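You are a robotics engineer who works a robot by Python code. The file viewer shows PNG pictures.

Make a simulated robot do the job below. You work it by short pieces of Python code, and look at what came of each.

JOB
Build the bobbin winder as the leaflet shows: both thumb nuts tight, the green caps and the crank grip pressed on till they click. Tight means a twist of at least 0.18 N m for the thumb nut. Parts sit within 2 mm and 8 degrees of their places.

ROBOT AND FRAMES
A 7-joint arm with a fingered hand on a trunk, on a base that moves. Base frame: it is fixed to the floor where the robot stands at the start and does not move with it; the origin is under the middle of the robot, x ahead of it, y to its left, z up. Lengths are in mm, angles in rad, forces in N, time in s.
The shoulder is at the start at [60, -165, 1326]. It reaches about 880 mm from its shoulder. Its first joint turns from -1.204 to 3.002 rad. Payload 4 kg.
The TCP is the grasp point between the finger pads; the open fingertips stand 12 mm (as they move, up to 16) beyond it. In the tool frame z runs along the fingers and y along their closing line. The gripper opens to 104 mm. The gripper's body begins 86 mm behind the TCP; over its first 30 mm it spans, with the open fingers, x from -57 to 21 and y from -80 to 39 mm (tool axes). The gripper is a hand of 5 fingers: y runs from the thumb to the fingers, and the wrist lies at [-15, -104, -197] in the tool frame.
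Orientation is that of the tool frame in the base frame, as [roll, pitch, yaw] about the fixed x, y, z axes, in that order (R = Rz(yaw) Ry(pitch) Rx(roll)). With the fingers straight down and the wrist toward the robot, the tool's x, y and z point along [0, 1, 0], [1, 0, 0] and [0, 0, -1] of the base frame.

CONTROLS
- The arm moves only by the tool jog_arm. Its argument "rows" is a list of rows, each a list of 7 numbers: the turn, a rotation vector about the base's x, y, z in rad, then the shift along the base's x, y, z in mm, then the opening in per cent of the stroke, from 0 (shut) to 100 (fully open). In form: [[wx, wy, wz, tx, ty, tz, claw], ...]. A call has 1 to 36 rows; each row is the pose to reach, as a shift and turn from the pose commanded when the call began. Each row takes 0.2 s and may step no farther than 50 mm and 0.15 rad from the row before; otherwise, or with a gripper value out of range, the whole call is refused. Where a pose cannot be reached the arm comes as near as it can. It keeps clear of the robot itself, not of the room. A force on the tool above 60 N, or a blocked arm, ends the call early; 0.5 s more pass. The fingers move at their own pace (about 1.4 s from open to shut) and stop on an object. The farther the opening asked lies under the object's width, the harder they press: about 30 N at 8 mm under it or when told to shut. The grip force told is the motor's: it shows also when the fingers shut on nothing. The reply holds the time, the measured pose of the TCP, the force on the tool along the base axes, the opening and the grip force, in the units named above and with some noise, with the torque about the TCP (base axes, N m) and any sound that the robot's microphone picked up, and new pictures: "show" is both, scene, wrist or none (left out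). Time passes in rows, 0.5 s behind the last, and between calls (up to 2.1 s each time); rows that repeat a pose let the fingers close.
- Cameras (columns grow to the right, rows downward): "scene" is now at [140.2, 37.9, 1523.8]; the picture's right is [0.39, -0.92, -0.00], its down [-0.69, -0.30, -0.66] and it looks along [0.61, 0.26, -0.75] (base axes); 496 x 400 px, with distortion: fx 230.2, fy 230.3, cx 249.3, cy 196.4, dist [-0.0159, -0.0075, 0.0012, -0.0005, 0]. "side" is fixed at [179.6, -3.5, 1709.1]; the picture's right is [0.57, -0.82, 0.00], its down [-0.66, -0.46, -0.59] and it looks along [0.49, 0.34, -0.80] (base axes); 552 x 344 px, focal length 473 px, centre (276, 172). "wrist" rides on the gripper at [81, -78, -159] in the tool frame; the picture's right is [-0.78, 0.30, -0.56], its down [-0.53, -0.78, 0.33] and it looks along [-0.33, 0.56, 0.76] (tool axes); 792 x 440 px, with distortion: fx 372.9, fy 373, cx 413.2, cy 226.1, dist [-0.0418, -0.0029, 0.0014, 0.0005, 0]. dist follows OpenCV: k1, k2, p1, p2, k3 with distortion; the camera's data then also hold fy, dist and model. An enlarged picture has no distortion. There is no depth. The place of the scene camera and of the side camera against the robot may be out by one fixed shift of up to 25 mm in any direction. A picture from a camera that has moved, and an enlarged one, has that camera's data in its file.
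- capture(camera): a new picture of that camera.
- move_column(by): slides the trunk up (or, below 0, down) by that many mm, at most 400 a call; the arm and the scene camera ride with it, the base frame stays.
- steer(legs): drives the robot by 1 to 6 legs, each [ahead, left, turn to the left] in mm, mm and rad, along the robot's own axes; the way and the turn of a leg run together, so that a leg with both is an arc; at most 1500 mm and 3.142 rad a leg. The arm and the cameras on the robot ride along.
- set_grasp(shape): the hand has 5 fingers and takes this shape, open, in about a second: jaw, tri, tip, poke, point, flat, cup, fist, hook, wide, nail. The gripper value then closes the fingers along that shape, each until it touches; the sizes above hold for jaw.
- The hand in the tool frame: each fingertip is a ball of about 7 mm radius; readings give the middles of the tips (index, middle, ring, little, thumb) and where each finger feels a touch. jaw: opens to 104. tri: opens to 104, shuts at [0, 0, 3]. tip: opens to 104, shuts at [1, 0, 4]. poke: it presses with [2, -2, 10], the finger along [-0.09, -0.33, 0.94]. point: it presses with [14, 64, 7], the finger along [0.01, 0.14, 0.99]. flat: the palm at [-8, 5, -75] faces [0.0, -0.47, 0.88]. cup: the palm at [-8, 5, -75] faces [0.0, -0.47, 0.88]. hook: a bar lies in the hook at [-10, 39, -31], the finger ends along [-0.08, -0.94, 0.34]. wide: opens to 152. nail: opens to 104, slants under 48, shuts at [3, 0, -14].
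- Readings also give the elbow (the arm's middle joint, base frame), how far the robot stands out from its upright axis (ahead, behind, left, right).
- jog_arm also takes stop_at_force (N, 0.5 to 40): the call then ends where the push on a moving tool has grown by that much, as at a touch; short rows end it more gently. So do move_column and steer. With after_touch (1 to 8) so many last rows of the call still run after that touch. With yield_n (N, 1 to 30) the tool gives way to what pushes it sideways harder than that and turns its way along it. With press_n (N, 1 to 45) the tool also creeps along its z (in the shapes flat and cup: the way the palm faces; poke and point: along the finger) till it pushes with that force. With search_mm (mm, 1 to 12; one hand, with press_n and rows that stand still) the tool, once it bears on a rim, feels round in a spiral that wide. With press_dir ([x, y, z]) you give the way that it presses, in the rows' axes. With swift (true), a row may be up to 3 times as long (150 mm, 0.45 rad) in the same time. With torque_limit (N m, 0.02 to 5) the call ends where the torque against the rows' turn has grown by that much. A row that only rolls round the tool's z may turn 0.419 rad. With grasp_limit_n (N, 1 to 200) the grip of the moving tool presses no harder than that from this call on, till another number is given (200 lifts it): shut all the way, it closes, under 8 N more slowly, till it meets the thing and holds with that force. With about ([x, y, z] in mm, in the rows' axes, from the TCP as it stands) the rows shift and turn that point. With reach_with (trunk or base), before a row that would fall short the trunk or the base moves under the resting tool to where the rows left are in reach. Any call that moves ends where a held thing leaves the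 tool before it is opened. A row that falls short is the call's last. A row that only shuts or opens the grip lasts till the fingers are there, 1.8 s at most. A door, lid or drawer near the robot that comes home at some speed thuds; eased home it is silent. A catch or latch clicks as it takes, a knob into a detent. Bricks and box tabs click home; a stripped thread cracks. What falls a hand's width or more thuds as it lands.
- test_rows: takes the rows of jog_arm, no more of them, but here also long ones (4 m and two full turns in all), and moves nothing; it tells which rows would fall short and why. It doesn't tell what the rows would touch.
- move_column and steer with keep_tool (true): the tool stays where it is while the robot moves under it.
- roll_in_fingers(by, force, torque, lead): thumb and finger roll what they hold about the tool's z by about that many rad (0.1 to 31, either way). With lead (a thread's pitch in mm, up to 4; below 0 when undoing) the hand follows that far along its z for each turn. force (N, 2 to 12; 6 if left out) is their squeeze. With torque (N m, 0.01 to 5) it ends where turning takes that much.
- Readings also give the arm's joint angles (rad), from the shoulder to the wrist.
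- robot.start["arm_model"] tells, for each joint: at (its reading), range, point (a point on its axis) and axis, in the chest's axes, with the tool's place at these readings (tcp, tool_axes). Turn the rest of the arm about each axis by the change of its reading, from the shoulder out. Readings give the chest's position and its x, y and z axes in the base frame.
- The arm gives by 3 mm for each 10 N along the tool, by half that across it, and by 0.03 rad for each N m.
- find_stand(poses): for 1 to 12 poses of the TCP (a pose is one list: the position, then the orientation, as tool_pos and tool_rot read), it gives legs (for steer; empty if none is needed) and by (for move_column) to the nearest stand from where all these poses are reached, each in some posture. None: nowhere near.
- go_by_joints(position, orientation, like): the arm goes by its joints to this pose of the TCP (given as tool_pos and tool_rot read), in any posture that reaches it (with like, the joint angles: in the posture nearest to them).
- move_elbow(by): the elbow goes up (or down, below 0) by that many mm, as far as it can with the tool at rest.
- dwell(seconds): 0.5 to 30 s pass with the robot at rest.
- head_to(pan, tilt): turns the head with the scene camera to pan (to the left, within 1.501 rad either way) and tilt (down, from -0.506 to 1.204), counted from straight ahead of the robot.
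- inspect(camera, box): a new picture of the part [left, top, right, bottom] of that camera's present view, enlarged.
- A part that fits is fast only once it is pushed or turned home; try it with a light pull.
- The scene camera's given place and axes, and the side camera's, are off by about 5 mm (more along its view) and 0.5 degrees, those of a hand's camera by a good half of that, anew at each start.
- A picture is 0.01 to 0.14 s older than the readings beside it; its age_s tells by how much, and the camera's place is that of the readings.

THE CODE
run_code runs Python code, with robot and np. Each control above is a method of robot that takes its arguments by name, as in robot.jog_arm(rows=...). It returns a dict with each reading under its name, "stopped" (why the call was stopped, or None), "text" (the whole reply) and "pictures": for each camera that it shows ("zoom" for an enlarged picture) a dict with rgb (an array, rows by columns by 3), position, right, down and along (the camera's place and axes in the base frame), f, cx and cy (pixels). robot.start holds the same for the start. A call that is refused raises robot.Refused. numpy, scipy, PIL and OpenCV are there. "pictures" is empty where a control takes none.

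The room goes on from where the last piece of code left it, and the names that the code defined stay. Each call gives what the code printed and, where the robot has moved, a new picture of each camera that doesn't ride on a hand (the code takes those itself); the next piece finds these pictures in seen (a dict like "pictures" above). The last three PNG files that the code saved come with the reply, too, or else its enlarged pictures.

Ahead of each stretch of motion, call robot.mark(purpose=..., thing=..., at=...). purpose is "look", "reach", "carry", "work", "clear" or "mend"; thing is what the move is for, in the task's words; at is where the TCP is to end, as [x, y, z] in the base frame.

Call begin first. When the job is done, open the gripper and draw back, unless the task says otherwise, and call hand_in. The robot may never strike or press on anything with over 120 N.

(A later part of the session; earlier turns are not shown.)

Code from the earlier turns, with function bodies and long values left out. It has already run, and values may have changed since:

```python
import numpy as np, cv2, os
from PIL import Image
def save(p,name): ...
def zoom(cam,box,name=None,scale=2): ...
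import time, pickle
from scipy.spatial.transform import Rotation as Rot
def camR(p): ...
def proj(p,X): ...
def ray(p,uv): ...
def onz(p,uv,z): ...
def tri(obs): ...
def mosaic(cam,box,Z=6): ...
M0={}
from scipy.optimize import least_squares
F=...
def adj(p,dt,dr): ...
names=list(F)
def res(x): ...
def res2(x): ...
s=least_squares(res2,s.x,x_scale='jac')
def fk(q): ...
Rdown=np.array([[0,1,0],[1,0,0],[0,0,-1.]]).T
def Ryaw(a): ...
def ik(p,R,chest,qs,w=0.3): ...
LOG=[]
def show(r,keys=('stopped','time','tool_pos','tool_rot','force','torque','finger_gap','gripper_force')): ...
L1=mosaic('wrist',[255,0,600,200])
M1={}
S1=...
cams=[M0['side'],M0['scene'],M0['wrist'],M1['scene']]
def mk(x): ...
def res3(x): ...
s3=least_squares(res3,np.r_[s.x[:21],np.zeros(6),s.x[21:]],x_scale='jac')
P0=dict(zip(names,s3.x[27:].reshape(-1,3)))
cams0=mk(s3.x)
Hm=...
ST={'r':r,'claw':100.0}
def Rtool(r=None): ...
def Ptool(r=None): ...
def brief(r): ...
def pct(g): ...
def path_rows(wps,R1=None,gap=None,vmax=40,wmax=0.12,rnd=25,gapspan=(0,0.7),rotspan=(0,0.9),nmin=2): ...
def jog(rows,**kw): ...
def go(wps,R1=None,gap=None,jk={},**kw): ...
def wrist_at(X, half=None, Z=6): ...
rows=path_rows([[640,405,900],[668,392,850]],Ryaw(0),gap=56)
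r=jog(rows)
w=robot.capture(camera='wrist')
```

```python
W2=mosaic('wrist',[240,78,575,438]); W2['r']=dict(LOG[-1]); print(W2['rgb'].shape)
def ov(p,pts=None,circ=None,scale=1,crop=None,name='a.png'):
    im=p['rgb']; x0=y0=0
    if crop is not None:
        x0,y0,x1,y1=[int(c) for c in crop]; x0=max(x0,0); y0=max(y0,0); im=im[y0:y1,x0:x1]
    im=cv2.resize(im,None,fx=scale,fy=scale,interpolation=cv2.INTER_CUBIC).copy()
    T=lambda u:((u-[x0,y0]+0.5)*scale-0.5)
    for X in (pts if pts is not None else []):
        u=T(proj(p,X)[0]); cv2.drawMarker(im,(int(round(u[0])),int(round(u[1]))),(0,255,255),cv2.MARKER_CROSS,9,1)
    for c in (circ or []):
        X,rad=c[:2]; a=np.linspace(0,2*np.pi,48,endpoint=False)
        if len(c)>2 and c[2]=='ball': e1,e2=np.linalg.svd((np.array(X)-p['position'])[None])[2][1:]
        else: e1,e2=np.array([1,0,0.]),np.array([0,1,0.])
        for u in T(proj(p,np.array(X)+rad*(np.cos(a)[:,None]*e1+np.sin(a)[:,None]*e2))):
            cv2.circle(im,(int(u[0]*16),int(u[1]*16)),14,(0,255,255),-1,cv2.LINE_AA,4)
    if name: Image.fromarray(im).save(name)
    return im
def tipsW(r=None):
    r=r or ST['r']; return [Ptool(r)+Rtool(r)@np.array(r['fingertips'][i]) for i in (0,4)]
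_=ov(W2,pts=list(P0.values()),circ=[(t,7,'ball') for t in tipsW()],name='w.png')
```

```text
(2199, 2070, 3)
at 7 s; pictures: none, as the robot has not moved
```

View /workdir/runs/start0/w.png

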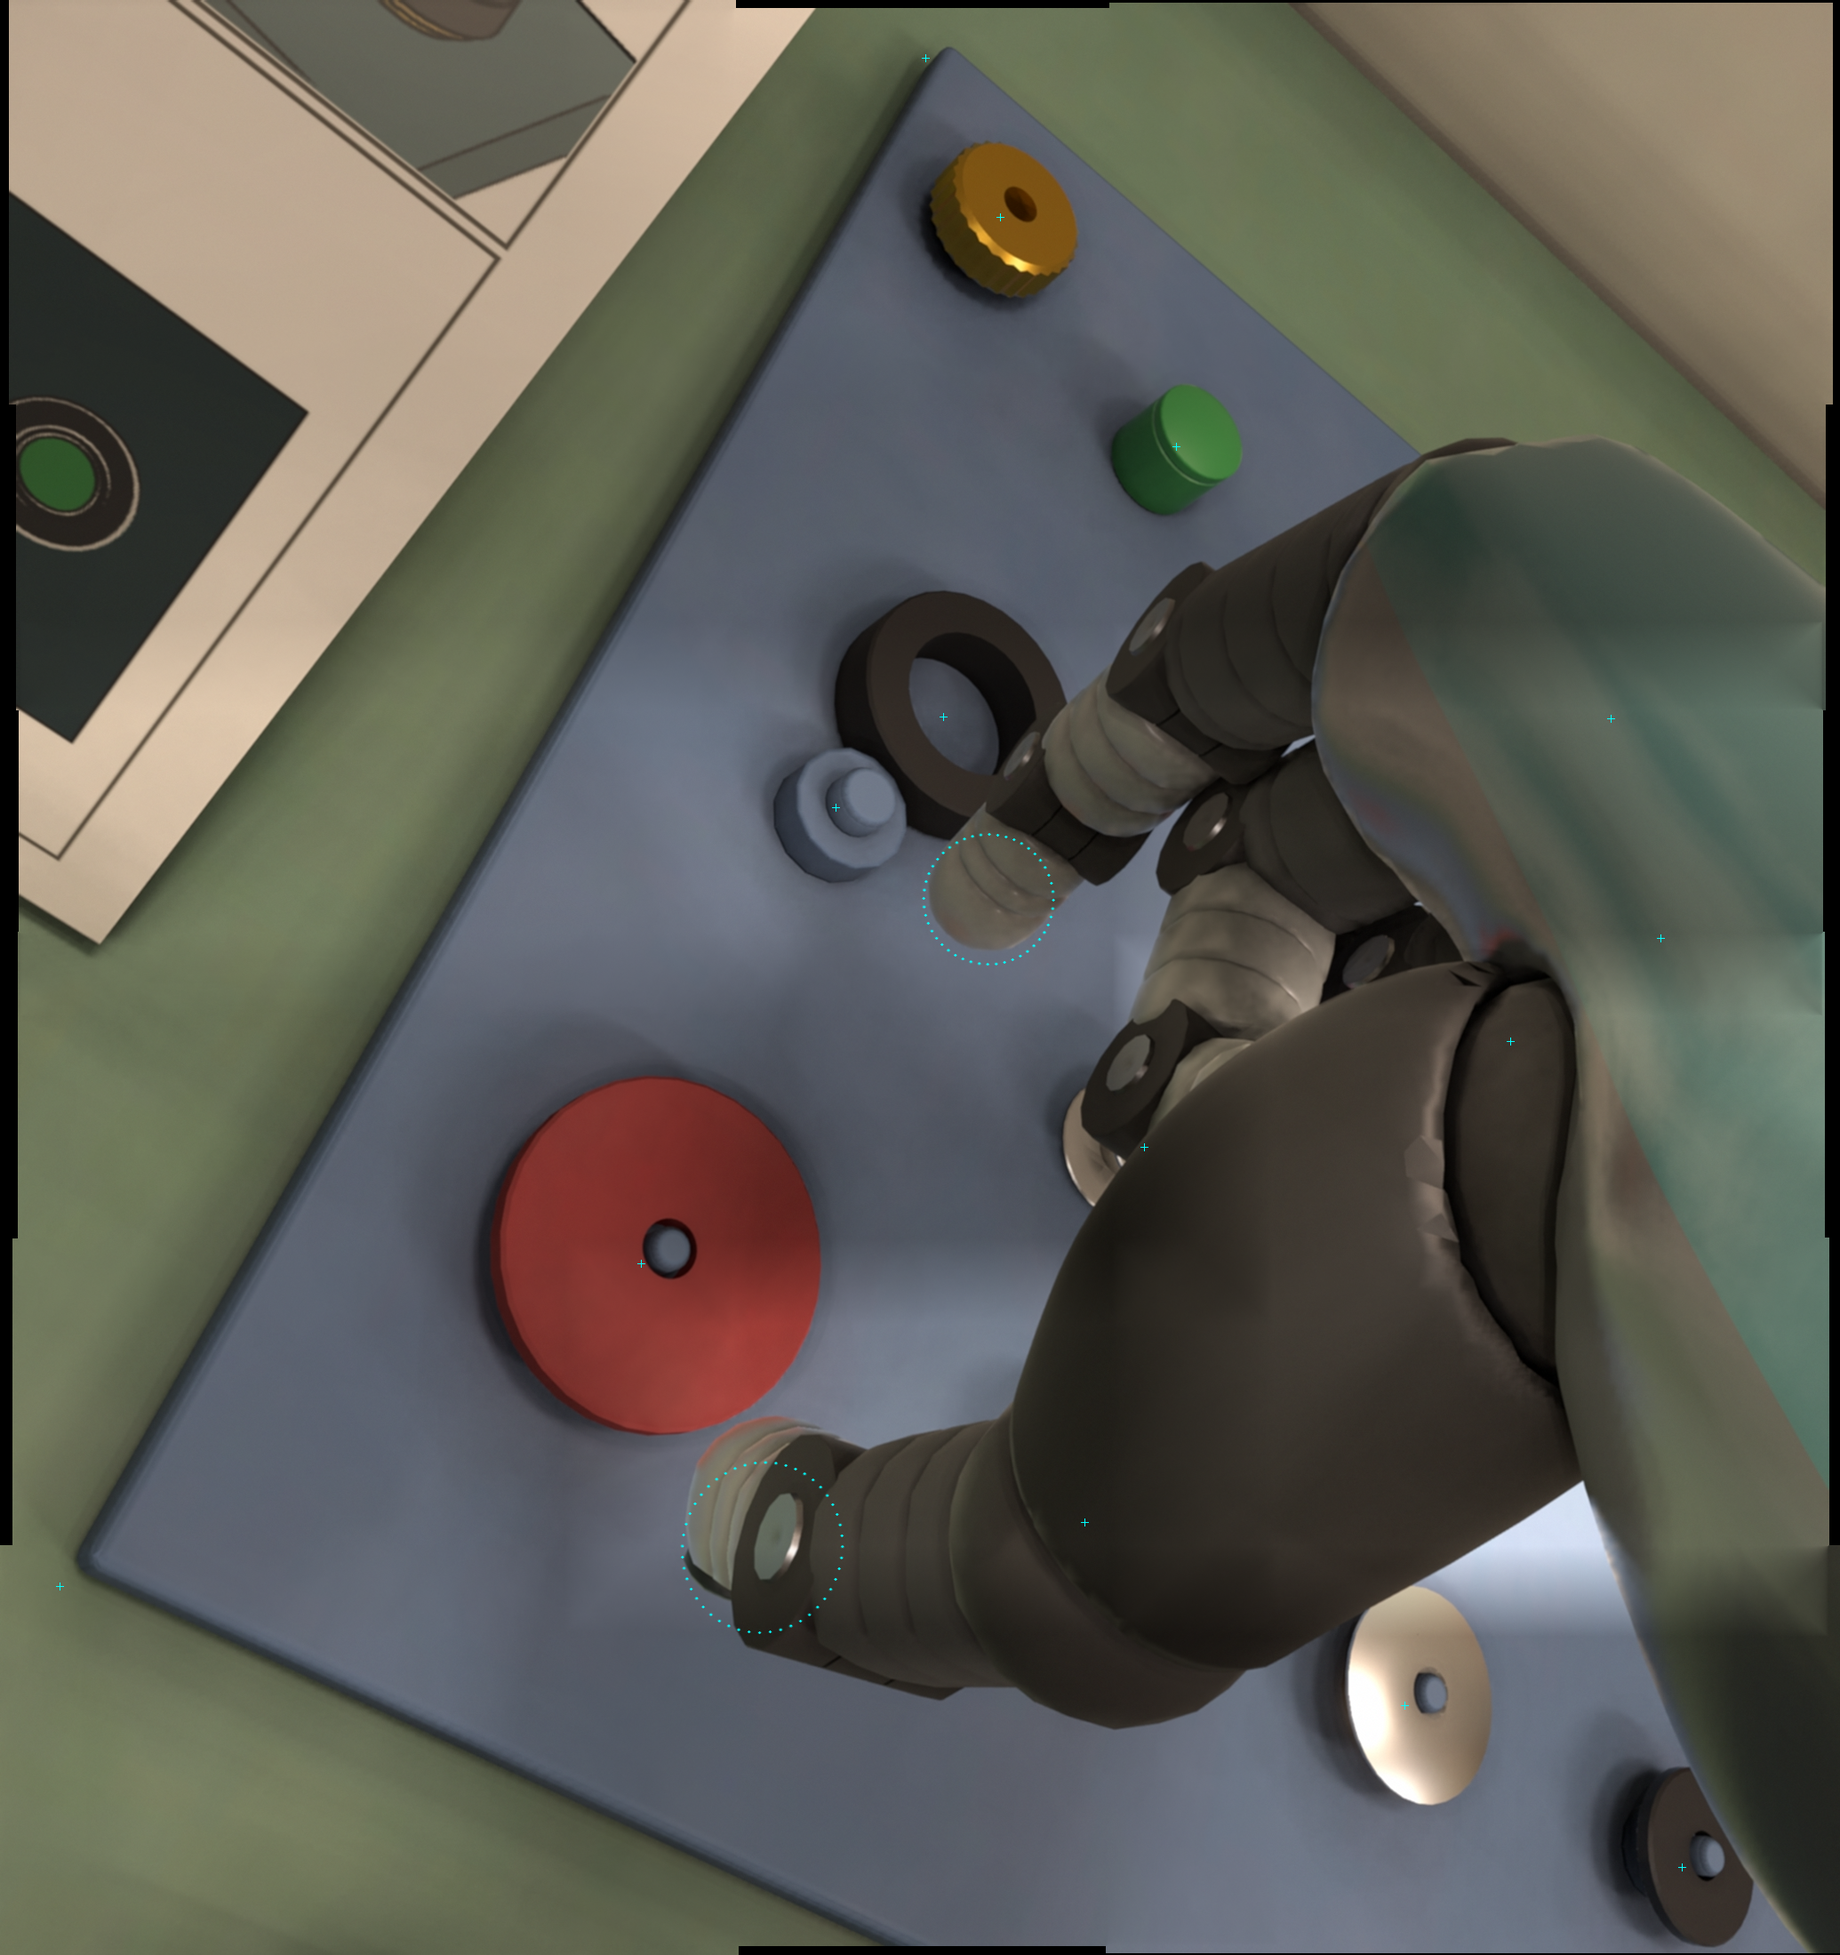

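```python
VIEWS=[]  # dict(kind,cam,obs{name:(u,v,sigma)})
def bare(p): return {k:v for k,v in p.items() if k in('position','right','down','along','f','cx','cy')}
for i,kind in enumerate(['side','scene','wrist','scene']):
    VIEWS.append(dict(kind=kind,cam=bare(cams[i]),obs={n:(*F[n][i],(0.7 if kind!='wrist' else 1.2)*(1 if n not in('grip','guide','spring','cap1','cap2','tyre','cNL','cFL','cFR','cNR') else 2.2)) for n in names if F[n][i]},moved=i<3))
k=2070/1871
VIEWS.append(dict(kind='wrist',cam=bare(W2),obs={n:(u*k,v*k,sg) for n,(u,v,sg) in dict(nut1=(1038,208,1.5),cap1=(1222,438,4),ped=(884,809,1.5),felt=(683,1270,1.5),d1=(1459,1720,1.5),black=(1740,1889,1.5),cFL=(965,49,5),cNL=(80,1585,6),tyre=(992,715,5)).items()},moved=False))
# nominal mount from the readings
def mount(p,r):
    R=Rtool(r); return R.T@(p['position']-Ptool(r)), R.T@camR(p).T
print(mount(W2,W2['r'])); print(mount(M0['wrist'],robot.start))
MT=(mount(W2,W2['r'])[0]+mount(M0['wrist'],robot.start)[0])/2
MR=Rot.from_matrix([mount(W2,W2['r'])[1],mount(M0['wrist'],robot.start)[1]]).mean().as_matrix()
def toolof(p):
    R=Rot.from_matrix(camR(p).T@MR.T).as_matrix(); return p['position']-R@MT,R
CAL=dict(wt=np.zeros(3),wr=np.zeros(3))
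def wcorr(p,wt=None,wr=None,nt=np.zeros(3),nr=np.zeros(3)):
    wt=CAL['wt'] if wt is None else wt; wr=CAL['wr'] if wr is None else wr
    P,R=toolof(p); R=Rot.from_rotvec(nr).as_matrix()@R; P=P+nt
    Rc=R@Rot.from_rotvec(wr).as_matrix()@MR
    q=dict(p); q['position']=P+R@(MT+wt); q['right'],q['down'],q['along']=Rc.T; q['tool']=(P,R); return q
TOOLOBS=[(bare(W2),np.array(W2['r']['fingertips'][0]),(1006*k,905*k),6.)]
EXTRA=[]
P=dict(P0)
def bundle(verbose=True):
    global P,CAMS
    nm=[n for n in P if sum(n in v['obs'] for v in VIEWS)>=1]
    nv=len(VIEWS)
    def cams_of(x):
        out=[]
        for i,v in enumerate(VIEWS):
            nz=x[27+6*i:33+6*i]; mv=v.get('moved',False)
            if v['kind']=='side': c=adj(v['cam'],x[0:3]+x[18:21],x[3:6])
            elif v['kind']=='scene': c=adj(v['cam'],x[6:9]+x[18:21]+nz[:3],x[9:12]+nz[3:])
            else: c=wcorr(v['cam'],x[12:15],x[15:18],nz[:3],nz[3:])
            out.append(c)
        return out
    def f(x):
        X=dict(zip(nm,x[27+6*nv:].reshape(-1,3))); r=[]
        for v,c in zip(VIEWS,cams_of(x)):
            ks=[n for n in v['obs'] if n in X]; o=np.array([v['obs'][n] for n in ks])
            r.append(((proj(c,[X[n] for n in ks])-o[:,:2])/o[:,2:3]).ravel())
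        for i,(s_,a) in enumerate([(5,.009),(5,.009),(2.,.004)]):
            r+= [x[6*i:6*i+3]/s_,x[6*i+3:6*i+6]/a]
        r+=[x[18:21]/12,x[21:27]]
        for i,v in enumerate(VIEWS):
            nz=x[27+6*i:33+6*i]; st,sr=(0.15,0.0007) if v['kind']=='wrist' else (0.4,0.0007)
            if v.get('moved'): st*=3
            r+=[nz[:3]/st,nz[3:]/sr]
        for cam,tp,uv,sg in TOOLOBS:
            c=wcorr(cam,x[12:15],x[15:18]); r.append((proj(c,c['tool'][0]+c['tool'][1]@tp)[0]-uv)/sg)
        zc=[X[k][2] for k in('cNL','cFL','cFR','cNR')]; r.append((np.array(zc)-np.mean(zc))/0.3)
        r.append([(X['nut1'][2]-X['nut2'][2])/.2,(X['cap1'][2]-X['cap2'][2])/.2,(X['w1'][2]-X['w2'][2])/.2,(X['d1'][2]-X['d2'][2])/.2])
        for e in EXTRA: r.append(np.atleast_1d(e(X)))
        r.append(np.concatenate([(X[n]-P[n])/30 for n in nm]))
        return np.concatenate(r)
    x0=np.r_[CAL.get('x',np.zeros(27)),np.zeros(6*nv),np.concatenate([P[n] for n in nm])]
    s=least_squares(f,x0,x_scale='jac',loss='soft_l1',f_scale=2.0,max_nfev=30)
    x=s.x; CAL.update(x=x[:27].copy(),wt=x[12:15].copy(),wr=x[15:18].copy())
    cov=np.linalg.pinv(s.jac.T@s.jac,rcond=1e-15); sd=np.sqrt(np.diag(cov))
    for n,X in zip(nm,x[27+6*nv:].reshape(-1,3)): P[n]=X.copy()
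    CAMS=cams_of(x)
    if verbose:
        print('cost',round(s.cost,1),'n',len(s.fun)-len(x)-3*len(nm),'wt',x[12:15],'+-',sd[12:15],'wr',x[15:18]*1000,'+-',sd[15:18]*1000)
        for n,e in zip(nm,sd[27+6*nv:].reshape(-1,3)):
            if verbose is True or n in verbose: print(' ',n,P[n],'+-',e)
        for i,(v,c) in enumerate(zip(VIEWS,CAMS)):
            bad={n:(proj(c,P[n])[0]-o[:2]).round(1) for n,o in v['obs'].items() if np.linalg.norm(proj(c,P[n])[0]-o[:2])>3*o[2]}
            if bad or (v['kind']=='wrist' and i>=nv-3): print('  view',i,v['kind'],'noise',x[27+6*i:30+6*i],x[30+6*i:33+6*i]*1000,bad)
t0=time.time(); bundle(); print(time.time()-t0)
```

```text
(array([  80.31,  -77.7 , -160.7 ]), array([[-0.78, -0.54, -0.34],
       [ 0.3 , -0.78,  0.56],
       [-0.56,  0.33,  0.76]]))
(array([  81.69,  -78.6 , -159.65]), array([[-0.78, -0.53, -0.34],
       [ 0.29, -0.78,  0.56],
       [-0.56,  0.33,  0.76]]))
cost 39.4 n 159 wt [-1.82 -0.64 -0.72] +- [0.94 1.15 1.53] wr [-1.32  6.94  0.44] +- [1.61 1.74 1.46]
  A [540.77 361.65 863.56] +- [1.21 0.98 1.74]
  B [515.58 304.77 852.67] +- [1.19 0.96 1.6 ]
  C [535.24 216.61 841.1 ] +- [1.2  0.99 1.61]
  D [534.91 152.64 839.18] +- [1.22 1.02 1.61]
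  sock [566.4  298.5  809.12] +- [1.19 0.97 1.62]
  felt [670.41 389.77 795.38] +- [1.17 0.93 1.67]
  w1 [669.04 319.7  795.56] +- [1.19 0.99 1.63]
  d1 [668.33 259.85 795.38] +- [1.16 1.   1.59]
  black [667.   199.99 795.1 ] +- [1.18 1.02 1.59]
  d2 [665.68 139.92 795.38] +- [1.23 1.05 1.6 ]
  w2 [664.54  80.01 795.51] +- [1.28 1.09 1.63]
  yellow [663.63  19.97 794.59] +- [1.32 1.14 1.69]
  big [777.21  28.57 790.69] +- [1.37 1.17 1.75]
  wheel [749.29 150.5  807.75] +- [1.28 1.07 1.68]
  crank [716.66 143.52 809.61] +- [1.27 1.06 1.67]
  spool [860.98 159.84 840.35] +- [1.36 1.11 1.73]
  hub [770.91 268.84 804.27] +- [1.27 1.02 1.69]
  nut1 [856.77 405.17 797.77] +- [1.34 0.98 1.7 ]
  nut2 [857.36 251.51 797.81] +- [1.35 1.06 1.71]
  cap1 [840.35 359.45 797.85] +- [1.43 1.05 1.78]
  cap2 [818.34 230.11 797.85] +- [1.46 1.11 1.79]
  bobbin [720.87 326.81 796.49] +- [1.29 1.   1.82]
  tyre [766.04 378.59 794.12] +- [1.44 1.03 1.96]
  spring [835.48 108.75 797.92] +- [1.63 1.18 1.99]
  guide [844.02  17.25 827.29] +- [1.63 1.26 1.94]
  grip [624.64  -2.96 819.97] +- [1.45 1.22 2.02]
  cNL [616.45 430.22 781.66] +- [1.22 1.02 1.76]
  cFL [897.09 425.75 781.85] +- [1.53 1.1  1.77]
  cFR [887.73 -33.37 781.9 ] +- [1.73 1.35 1.77]
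  cNR [609.23 -28.59 781.77] +- [1.42 1.25 1.77]
  ped [741.16 388.63 794.85] +- [1.23 0.95 1.69]
  view 2 wrist noise [ 0.18 -0.04  0.37] [ 0.11 -0.07 -0.04] {}
  view 4 wrist noise [-0.02  0.01 -0.04] [0.1  0.02 0.06] {}
2.3382630348205566
at 7 s; pictures: none, as the robot has not moved
```

```python
np.set_printoptions(precision=3)
for p,rr in [(M0['wrist'],robot.start),(L1,LOG[1]),(L1,LOG[0]),(W2,W2['r'])]:
    Pt,Rt=toolof(p)
    print(Pt-Ptool(rr),Rot.from_matrix(Rt@Rtool(rr).T).as_rotvec()*1000, Rot.from_matrix(Rt@Rdown.T).as_rotvec()*1000, p['position'],rr['tool_pos'],rr['tool_rot'])
for i in range(3):
    w=robot.capture(camera='wrist'); print(w['taken'],w['pictures']['wrist']['position'],w['pictures']['wrist']['along'],w['pictures']['wrist']['age_s'])
for rr in [robot.start]+LOG:
    pp,RR,_,_=fk(np.array(rr['joint angles'])); Cx=np.array(rr['chest axes']).T
    print(Cx@pp+rr['chest position']-Ptool(rr), Rot.from_matrix(Cx@RR@Rtool(rr).T).as_rotvec()*1000)
np.set_printoptions(precision=2)
```

```text
[-0.48   0.631 -0.505] [-0.055 -0.147 -0.662] [-0.056  0.446  0.542] [ 176.1  261.5 1139.3] [254.7, 179.9, 979.6] [-3.141, 0.0, 1.572]
[ 0.717  0.111 -2.202] [-1.547 -0.685  1.928] [-0.552  0.912  5.131] [ 364.   633.1 1138.7] [441.7, 552.3, 980.7] [-3.14, -0.001, 1.574]
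[ 0.617  0.111 -2.002] [ 0.453 -0.677  1.928] [-0.552  0.912  5.131] [ 364.   633.1 1138.7] [441.8, 552.3, 980.5] [-3.14, 0.001, 1.574]
[ 0.481 -0.631  0.504] [0.056 0.146 0.662] [1.053 1.741 3.867] [ 590.1  471.1 1011.2] [667.8, 391.2, 850.3] [-3.14, -0.001, 1.574]
 [ 590.1  471.1 1011.2] [ 0.556 -0.333 -0.762] 0.053
 [ 590.1  471.1 1011.2] [ 0.556 -0.333 -0.762] 0.053
 [ 590.1  471.1 1011.2] [ 0.556 -0.333 -0.762] 0.053
[0.531 2.303 1.414] [ 0.457 -1.561 -1.665]
[-0.457 -0.191 -0.35 ] [-0.727 -2.011 -0.022]
[-0.53  -0.438 -0.617] [-3.842 -1.076 -0.95 ]
[0.356 0.092 0.021] [-1.964 -2.664  0.176]
at 7 s; pictures: none, as the robot has not moved
```

```python
np.set_printoptions(precision=3)
ims=[]
for i in range(4):
    rr=robot.dwell(seconds=0.5); LOG.append({k:v for k,v in rr.items() if k!='pictures'}); ST['r']=rr
    p=robot.inspect(camera='wrist',box=[295,272,427,345])['pictures']['zoom']; ims.append(p)
    Pt,Rt=toolof(p)
    sh=cv2.phaseCorrelate(ims[0]['rgb'][...,0].astype(np.float32),p['rgb'][...,0].astype(np.float32))[0]
    print(rr['time'],rr['tool_pos'],rr['tool_rot'],rr['force'],'cam->tool',Pt,Rot.from_matrix(Rt@Rdown.T).as_rotvec()*1000,np.round(sh,2),rr['joint angles'],rr['chest position'])
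np.set_printoptions(precision=2)
```

```text
7.9 [667.7, 391.4, 850.3] [-3.14, -0.001, 1.574] [-0.1, -0.9, 0.3] cam->tool [668.153 390.785 850.782] [1.093 1.983 3.994] [-0. -0.] [0.349, 0.3, -0.937, 1.754, -0.072, -1.342, 0.984] [190.4, 368.5, 1326.0]
8.4 [667.7, 391.4, 850.3] [-3.14, -0.001, 1.574] [0.8, -0.7, -0.6] cam->tool [668.157 390.807 850.773] [1.197 1.987 4.061] [0.42 0.18] [0.349, 0.3, -0.937, 1.754, -0.072, -1.342, 0.984] [190.4, 368.5, 1326.0]
8.9 [667.7, 391.4, 850.3] [-3.14, -0.001, 1.574] [0.0, 0.1, 1.0] cam->tool [668.159 390.804 850.775] [1.197 1.959 4.022] [0.08 0.37] [0.349, 0.3, -0.937, 1.754, -0.072, -1.342, 0.984] [190.4, 368.5, 1326.0]
9.4 [667.7, 391.4, 850.3] [-3.14, -0.001, 1.574] [-0.2, -1.3, 0.4] cam->tool [668.161 390.793 850.782] [1.142 1.931 3.994] [-0.17  0.29] [0.349, 0.3, -0.937, 1.754, -0.072, -1.342, 0.984] [190.4, 368.5, 1326.0]
at 9 s; pictures: scene, side, 114_zoom.png, 116_zoom.png, 118_zoom.png
```

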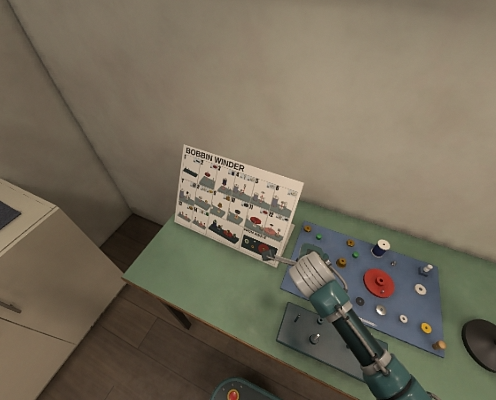

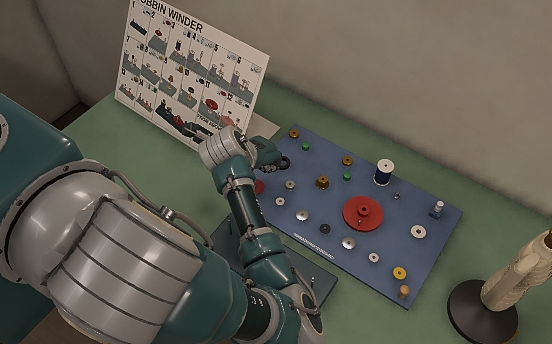

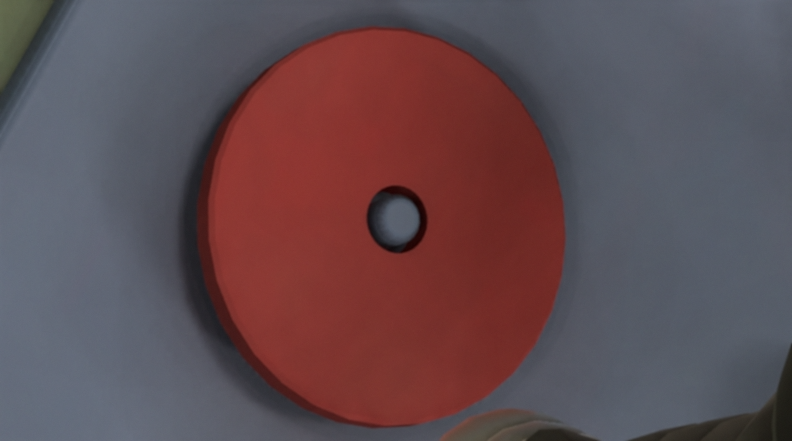

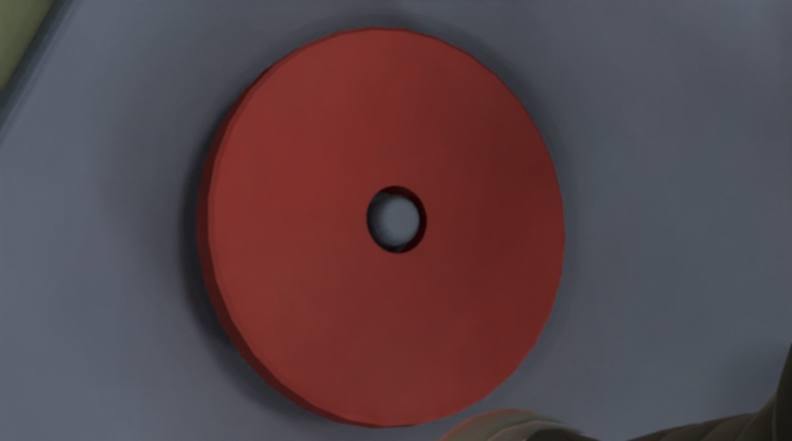

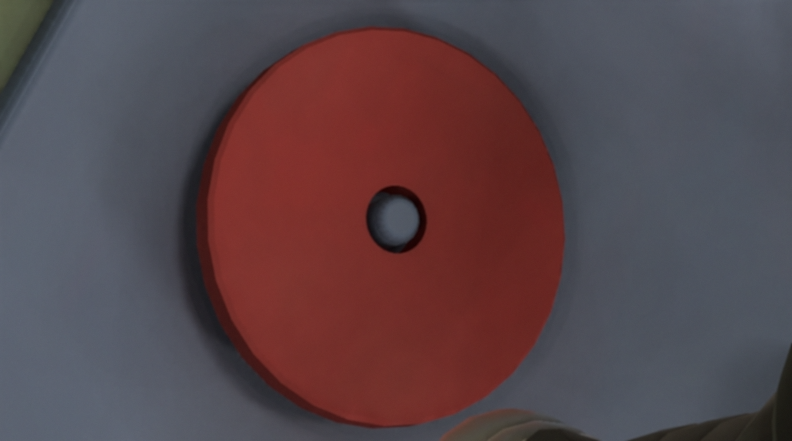

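```python
from scipy.ndimage import map_coordinates, gaussian_filter1d
MT=np.array([81.,-78.,-159.])
bundle(verbose=['felt'])
IMGS={0:M0['side']['rgb'],1:M0['scene']['rgb'],2:M0['wrist']['rgb'],3:M1['scene']['rgb'],4:W2['rgb']}
def vw(i): return dict(CAMS[i],rgb=IMGS[i])
def cpts(X,r,a,n=None):
    e1,e2=np.array([1,0,0.]),np.array([0,1,0.])
    if n is not None:
        n=n/np.linalg.norm(n); e1=e1-n*(e1@n); e1/=np.linalg.norm(e1); e2=np.cross(n,e1)
    return np.array(X)+r*(np.cos(a)[:,None]*e1+np.sin(a)[:,None]*e2)
def arc_angles(p,X,arc,N=48):
    d=np.array(X)-p['position']; a0=np.arctan2(d[1],d[0])
    if arc=='all': return a0+np.linspace(0,2*np.pi,N,endpoint=False)
    if arc=='far': return a0+np.radians(np.linspace(-80,80,N//2))
    if arc=='near': return a0+np.pi+np.radians(np.linspace(-80,80,N//2))
    return a0+np.radians(np.concatenate([np.arange(l,h,360/N) for l,h in arc]))
def edges(p,X,r,arc,w,n=None,sign=0):
    a=arc_angles(p,X,arc); U=proj(p,cpts(X,r,a,n)); T=proj(p,cpts(X,r,a+1e-3,n))-U
    Nn=np.c_[T[:,1],-T[:,0]]; Nn/=np.linalg.norm(Nn,axis=1)[:,None]
    if ((U-proj(p,X)[0])*Nn).sum()<0: Nn=-Nn
    t=np.arange(-w-2,w+2.01,0.25); im=p['rgb']; Tn=np.c_[-Nn[:,1],Nn[:,0]]
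    prof=0
    for o in(-1,0,1):
        S=U[:,None]+t[None,:,None]*Nn[:,None]+o*Tn[:,None]
        prof=prof+np.stack([map_coordinates(im[...,c],[S[...,1],S[...,0]],order=1,output=np.float32) for c in range(3)],-1)/3
    g=gaussian_filter1d(prof,3,axis=1,order=1); m=np.linalg.norm(g,axis=2)
    if sign: m=m*(np.sign(g.sum(2))==sign)
    m[:,abs(t)>w]=0; j=(m*np.exp(-0.5*(t/(1.2*w))**2)).argmax(1); st=m[np.arange(len(j)),j]
    ok=(st>0.25)&(abs(t[j])<w-0.2)&(U[:,0]>w+3)&(U[:,1]>w+3)&(U[:,0]<im.shape[1]-w-3)&(U[:,1]<im.shape[0]-w-3)
    return a[ok],(U+t[j][:,None]*Nn)[ok],Nn[ok]
def fitmodel(views,model,x0,prior,wmm=(1.2,0.7,0.4)):
    # model(x)-> list of (centre,r,arc[,normal]); prior: sigma per parameter
    x=np.array(x0,float); x0=x.copy(); prior=np.array(prior,float)
    for wm in wmm:
        E=[]
        for p in views:
            for ci,c in enumerate(model(x)):
                sc=p['f']/np.linalg.norm(np.array(c[0])-p['position'])
                E.append((p,ci)+edges(p,c[0],c[1],c[2],max(1.5,wm*sc),c[3] if len(c)>3 else None))
        def f(x):
            M=model(x); r=[]
            for p,ci,a,U,Nn in E:
                if len(a): c=M[ci]; r.append(((proj(p,cpts(c[0],c[1],a,c[3] if len(c)>3 else None))-U)*Nn).sum(1)/0.6)
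            return np.concatenate(r+[(x-x0)/prior])
        s=least_squares(f,x,loss='cauchy',f_scale=1.0,x_scale=np.minimum(prior,1)); x=s.x
    return x,float(np.mean(abs(s.fun[:-len(x)])<1.5))
def drawmodel(p,M,X,half=30,size=420):
    u=proj(p,X)[0]; sc=p['f']/np.linalg.norm(np.array(X)-p['position']); h=half*sc; k=size/(2*h)
    A=np.array([[k,0,size/2-k*u[0]],[0,k,size/2-k*u[1]]]); im=cv2.warpAffine(p['rgb'],A,(size,size),flags=cv2.INTER_CUBIC)
    for c in M:
        for q in proj(p,cpts(c[0],c[1],arc_angles(p,c[0],c[2],36),c[3] if len(c)>3 else None)):
            q=A@np.r_[q,1]; cv2.circle(im,(int(q[0]*16),int(q[1]*16)),16,(0,255,255),-1,cv2.LINE_AA,4)
    return im
def sheet(ims,cols,name):
    ims=list(ims)
    while len(ims)%cols: ims.append(np.zeros_like(ims[0]))
    Image.fromarray(np.vstack([np.hstack(ims[i:i+cols]) for i in range(0,len(ims),cols)])).save(name)
def cyl(x): # x,y,ztop,thick,R,rhole
    return [([x[0],x[1],x[2]],x[4],'far'),([x[0],x[1],x[2]-x[3]],x[4],'near'),([x[0],x[1],x[2]],x[5],'all')]
G={}; out=[]
for n,t,R_,rh,dz,vs in [('felt',3,20,3.4,-1,[0,3,4]),('w1',4,10,3.4,-.5,[0,3,2]),('w2',4,10,3.4,-.5,[0,3,2]),('black',2.5,12,3.3,-2,[0,3,2]),('yellow',2.5,14,3.3,-1.5,[0,3,2]),('big',6,16.5,5.3,0,[0,3,2])]:
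    V=[vw(i) for i in vs]
    x,q=fitmodel(V,cyl,[*P[n][:2],P[n][2]+dz,t,R_,rh],[1,1,1.5,2,2,1]); G[n]=x; print(n,x,round(q,2),'top above board',x[2]-P['cNL'][2])
    out+=[drawmodel(p,cyl(x),x[:3],R_*1.4,300) for p in V]
sheet(out,6,'a.png')
```

```text
cost 39.3 n 159 wt [-2.16 -0.31 -1.13] +- [0.95 1.16 1.56] wr [-1.43  6.81  0.4 ] +- [1.61 1.74 1.46]
  felt [670.77 389.41 795.82] +- [1.18 0.94 1.69]
  view 2 wrist noise [ 0.18 -0.04  0.36] [ 0.12 -0.05 -0.04] {}
  view 4 wrist noise [-0.02  0.   -0.04] [0.09 0.02 0.06] {}
felt [670.81 389.64 795.59   1.    20.76   3.54] 0.95 top above board 13.460610144689781
w1 [669.52 319.4  795.74   3.94   9.64   3.29] 0.97 top above board 13.608529277419393
w2 [665.2   79.59 795.21   3.9    9.67   3.29] 0.99 top above board 13.079313664760662
black [667.57 199.53 793.91   2.39  11.86   2.61] 0.93 top above board 11.785978885164582
yellow [664.15  19.66 794.13   2.94  12.63   3.3 ] 0.97 top above board 12.006484947207355
big [777.77  28.3  791.11   6.61  15.73   5.29] 1.0 top above board 8.982878404128087
at 9 s; pictures: a.png
```

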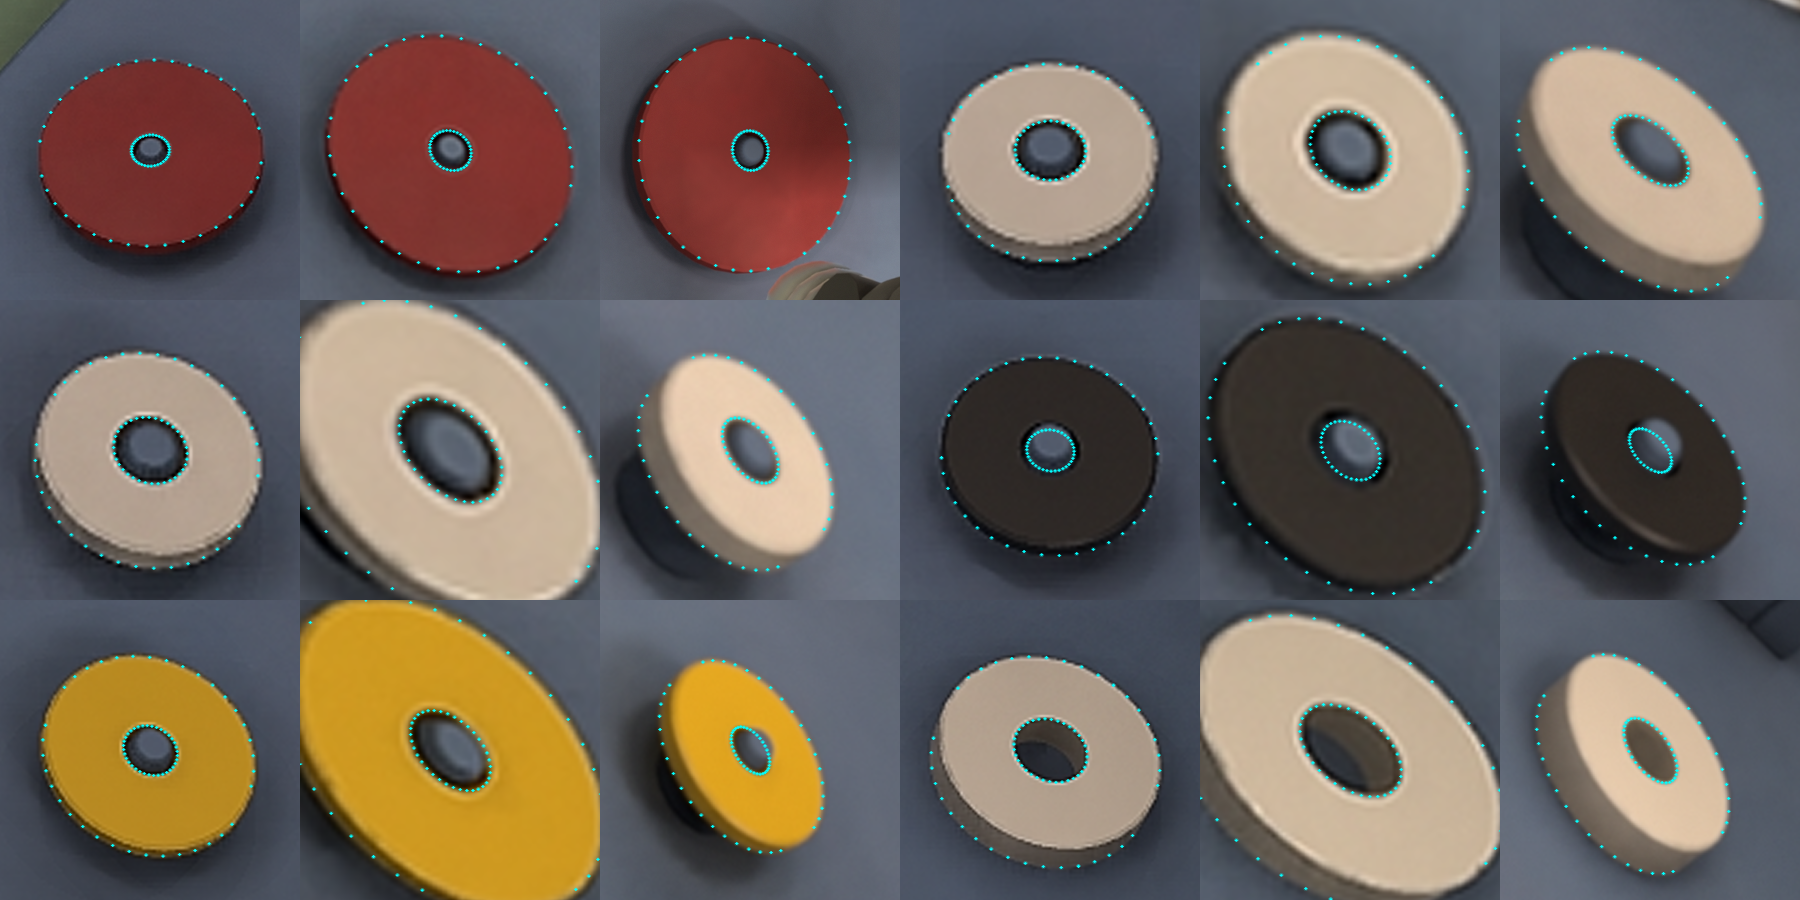

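```python
def now():
    p=robot.capture(camera='wrist')['pictures']['wrist']; ST['pic']=p; ST['pose']=toolof(p); return ST['pose']
def Pm(r): return np.array(r['tool_pos'],float)
def Rm(r): return Rot.from_euler('xyz',r['tool_rot']).as_matrix()
def Ptool(r=None): return Pm(r) if r is not None else ST['pose'][0]
def Rtool(r=None): return Rm(r) if r is not None else ST['pose'][1]
def brief(r):
    ST['r']=r; LOG.append({k:v for k,v in r.items() if k!='pictures'}); Pt,Rt=now(); LOG[-1]['pose']=(Pt,Rt)
    known=('time','tool_pos','tool_rot','force:','torque:','finger_gap','gripper_force','shape','fingertips','joint angles','elbow','trunk travel','robot x','stands out','chest','head pan','joints allow')
    z=Rt[:,2]; yaw=np.degrees(np.arctan2(Rt[1,1],Rt[0,1]))
    print(f"t={r['time']} P={Pt} (enc {Pm(r)-Pt}) yaw={yaw:.2f} tilt={np.degrees(z[:2])} F={r['force']} T={r['torque']} gap={r['finger_gap']} gf={r['gripper_force']} tips={r['fingertips'][0]},{r['fingertips'][4]} q={r['joint angles']} chestz={r['chest position'][2]}")
    for l in r['text'].split('\n'):
        if not l.startswith(known): print('   >>',l)
    return r
def tipsW():
    return [Ptool()+Rtool()@np.array(ST['r']['fingertips'][i]) for i in (0,4)]
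def wview(X,Z=6):
    b=wcorr(ST['pic']); u=proj(b,X)[0]; w=792/Z; h=440/Z
    x0=int(np.clip(u[0]-w/2,0,792-w)); y0=int(np.clip(u[1]-h/2,0,440-h))
    p=robot.inspect(camera='wrist',box=[x0,y0,x0+int(w),y0+int(h)])['pictures']['zoom']
    q=wcorr(p); q['raw']=bare(p); return q
def addview(q,obs):
    VIEWS.append(dict(kind='wrist',cam=q['raw'],obs=obs)); IMGS[len(VIEWS)-1]=q['rgb']
now()
# from here on the landmark of a washer is the middle of its top face
for n in ('felt','w1','w2','black','yellow','big'):
    for i,v in enumerate(VIEWS):
        if n in v['obs']:
            x,q=fitmodel([vw(i)],lambda x:cyl([x[0],x[1],*G[n][2:]])[::(2 if n=='felt' else 1)][:(2 if n=='black' else 3)],G[n][:2],[1,1])
            if q>0.8: v['obs'][n]=(*proj(CAMS[i],[*x,G[n][2]])[0],0.4 if v['kind']!='wrist' else 0.7)
            else: del v['obs'][n]; print('drop',n,i,q)
bundle(verbose=list(G))
c=P['felt']
go([[c[0]+0.3,c[1],803]],Ryaw(0),gap=54,vmax=20)
v=wview(P['felt'],Z=3.2)
x,q=fitmodel([v],lambda x:cyl([x[0],x[1],P['felt'][2],1,x[2],x[3]])[::2],[*c[:2],20.76,3.54],[2,2,1,1],wmm=(2,1,.5)); print(x,q)
ov(v,circ=[(t,7,'ball') for t in tipsW()]+[([x[0],x[1],c[2]],x[2]),([x[0],x[1],c[2]],x[3])],scale=1.5,name='a.png');
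```

```text
cost 39.9 n 159 wt [-2.06 -0.39 -1.04] +- [0.93 1.16 1.55] wr [-1.8   5.93  0.01] +- [1.58 1.47 1.38]
  felt [670.81 389.6  795.68] +- [1.16 0.92 1.64]
  w1 [669.69 319.52 795.58] +- [1.17 0.96 1.61]
  black [667.69 199.57 794.  ] +- [1.18 0.99 1.59]
  w2 [665.43  79.56 795.5 ] +- [1.25 1.05 1.61]
  yellow [664.47  19.55 794.38] +- [1.29 1.09 1.65]
  big [778.09  28.25 791.42] +- [1.33 1.11 1.69]
  view 2 wrist noise [ 0.16 -0.02  0.39] [ 0.03 -0.07  0.11] {}
  view 4 wrist noise [-0.02  0.   -0.04] [ 0.16  0.02 -0.08] {}
t=10.8 P=[669.87 390.34 800.58] (enc [0.13 0.16 0.32]) yaw=-0.20 tilt=[-0.02 -0.28] F=[-0.3, 0.2, 0.7] T=[-0.02, -0.04, 0.0] gap=55.0 gf=0.0 tips=[-0.6, 34.5, 3.6],[0.0, -35.2, 2.7] q=[0.328, 0.281, -0.967, 1.609, -0.124, -1.213, 1.037] chestz=1326.2
[669.79 390.68  20.68   3.1 ] 0.7222222222222222
at 11 s; pictures: scene, side, a.png
```

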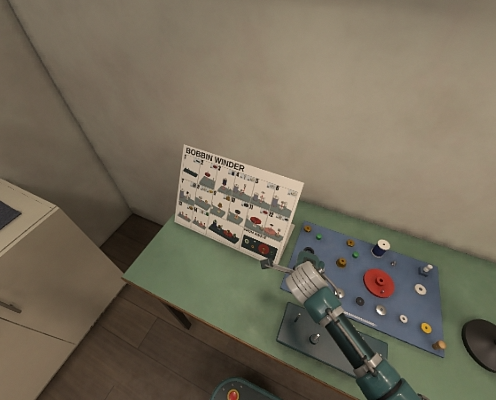

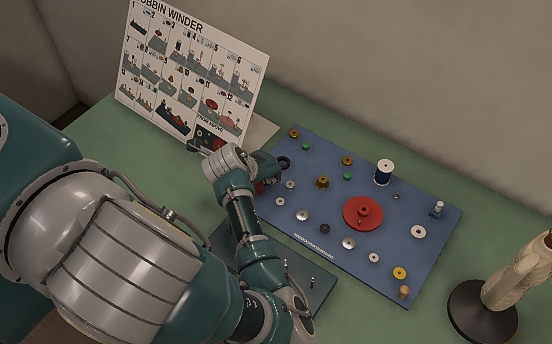

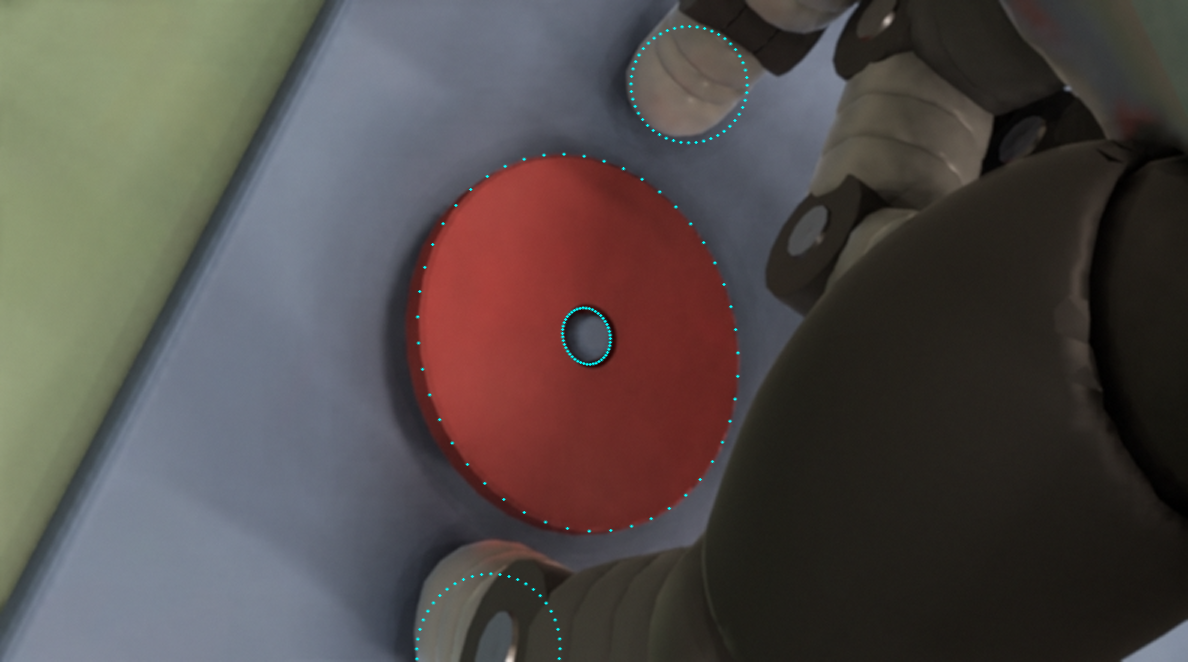

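```python
W3=mosaic('wrist',[200,20,520,420]); W3['r']=dict(LOG[-1]); print(W3['rgb'].shape)
_=ov(wcorr(W3),pts=list(P.values()),circ=[(t,7,'ball') for t in tipsW()],scale=0.75,name='w.png')
for p in (W2,W3): print(p['position'],toolof(p)[0],p['r']['tool_pos'],p['r']['tool_rot'],Rot.from_matrix(toolof(p)[1]@Rm(p['r']).T).as_rotvec()*1000)
```

```text
(2464, 1991, 3)
[ 590.1  471.1 1011.2] [668.14 390.57 851.98] [667.8, 391.2, 850.3] [-3.14, -0.001, 1.574] [0.06 0.15 0.66]
[592.2 472.4 959.2] [669.87 390.34 800.58] [670.0, 390.5, 800.9] [3.14, 0.008, 1.565] [3.05 1.85 2.34]
at 11 s; pictures: w.png
```

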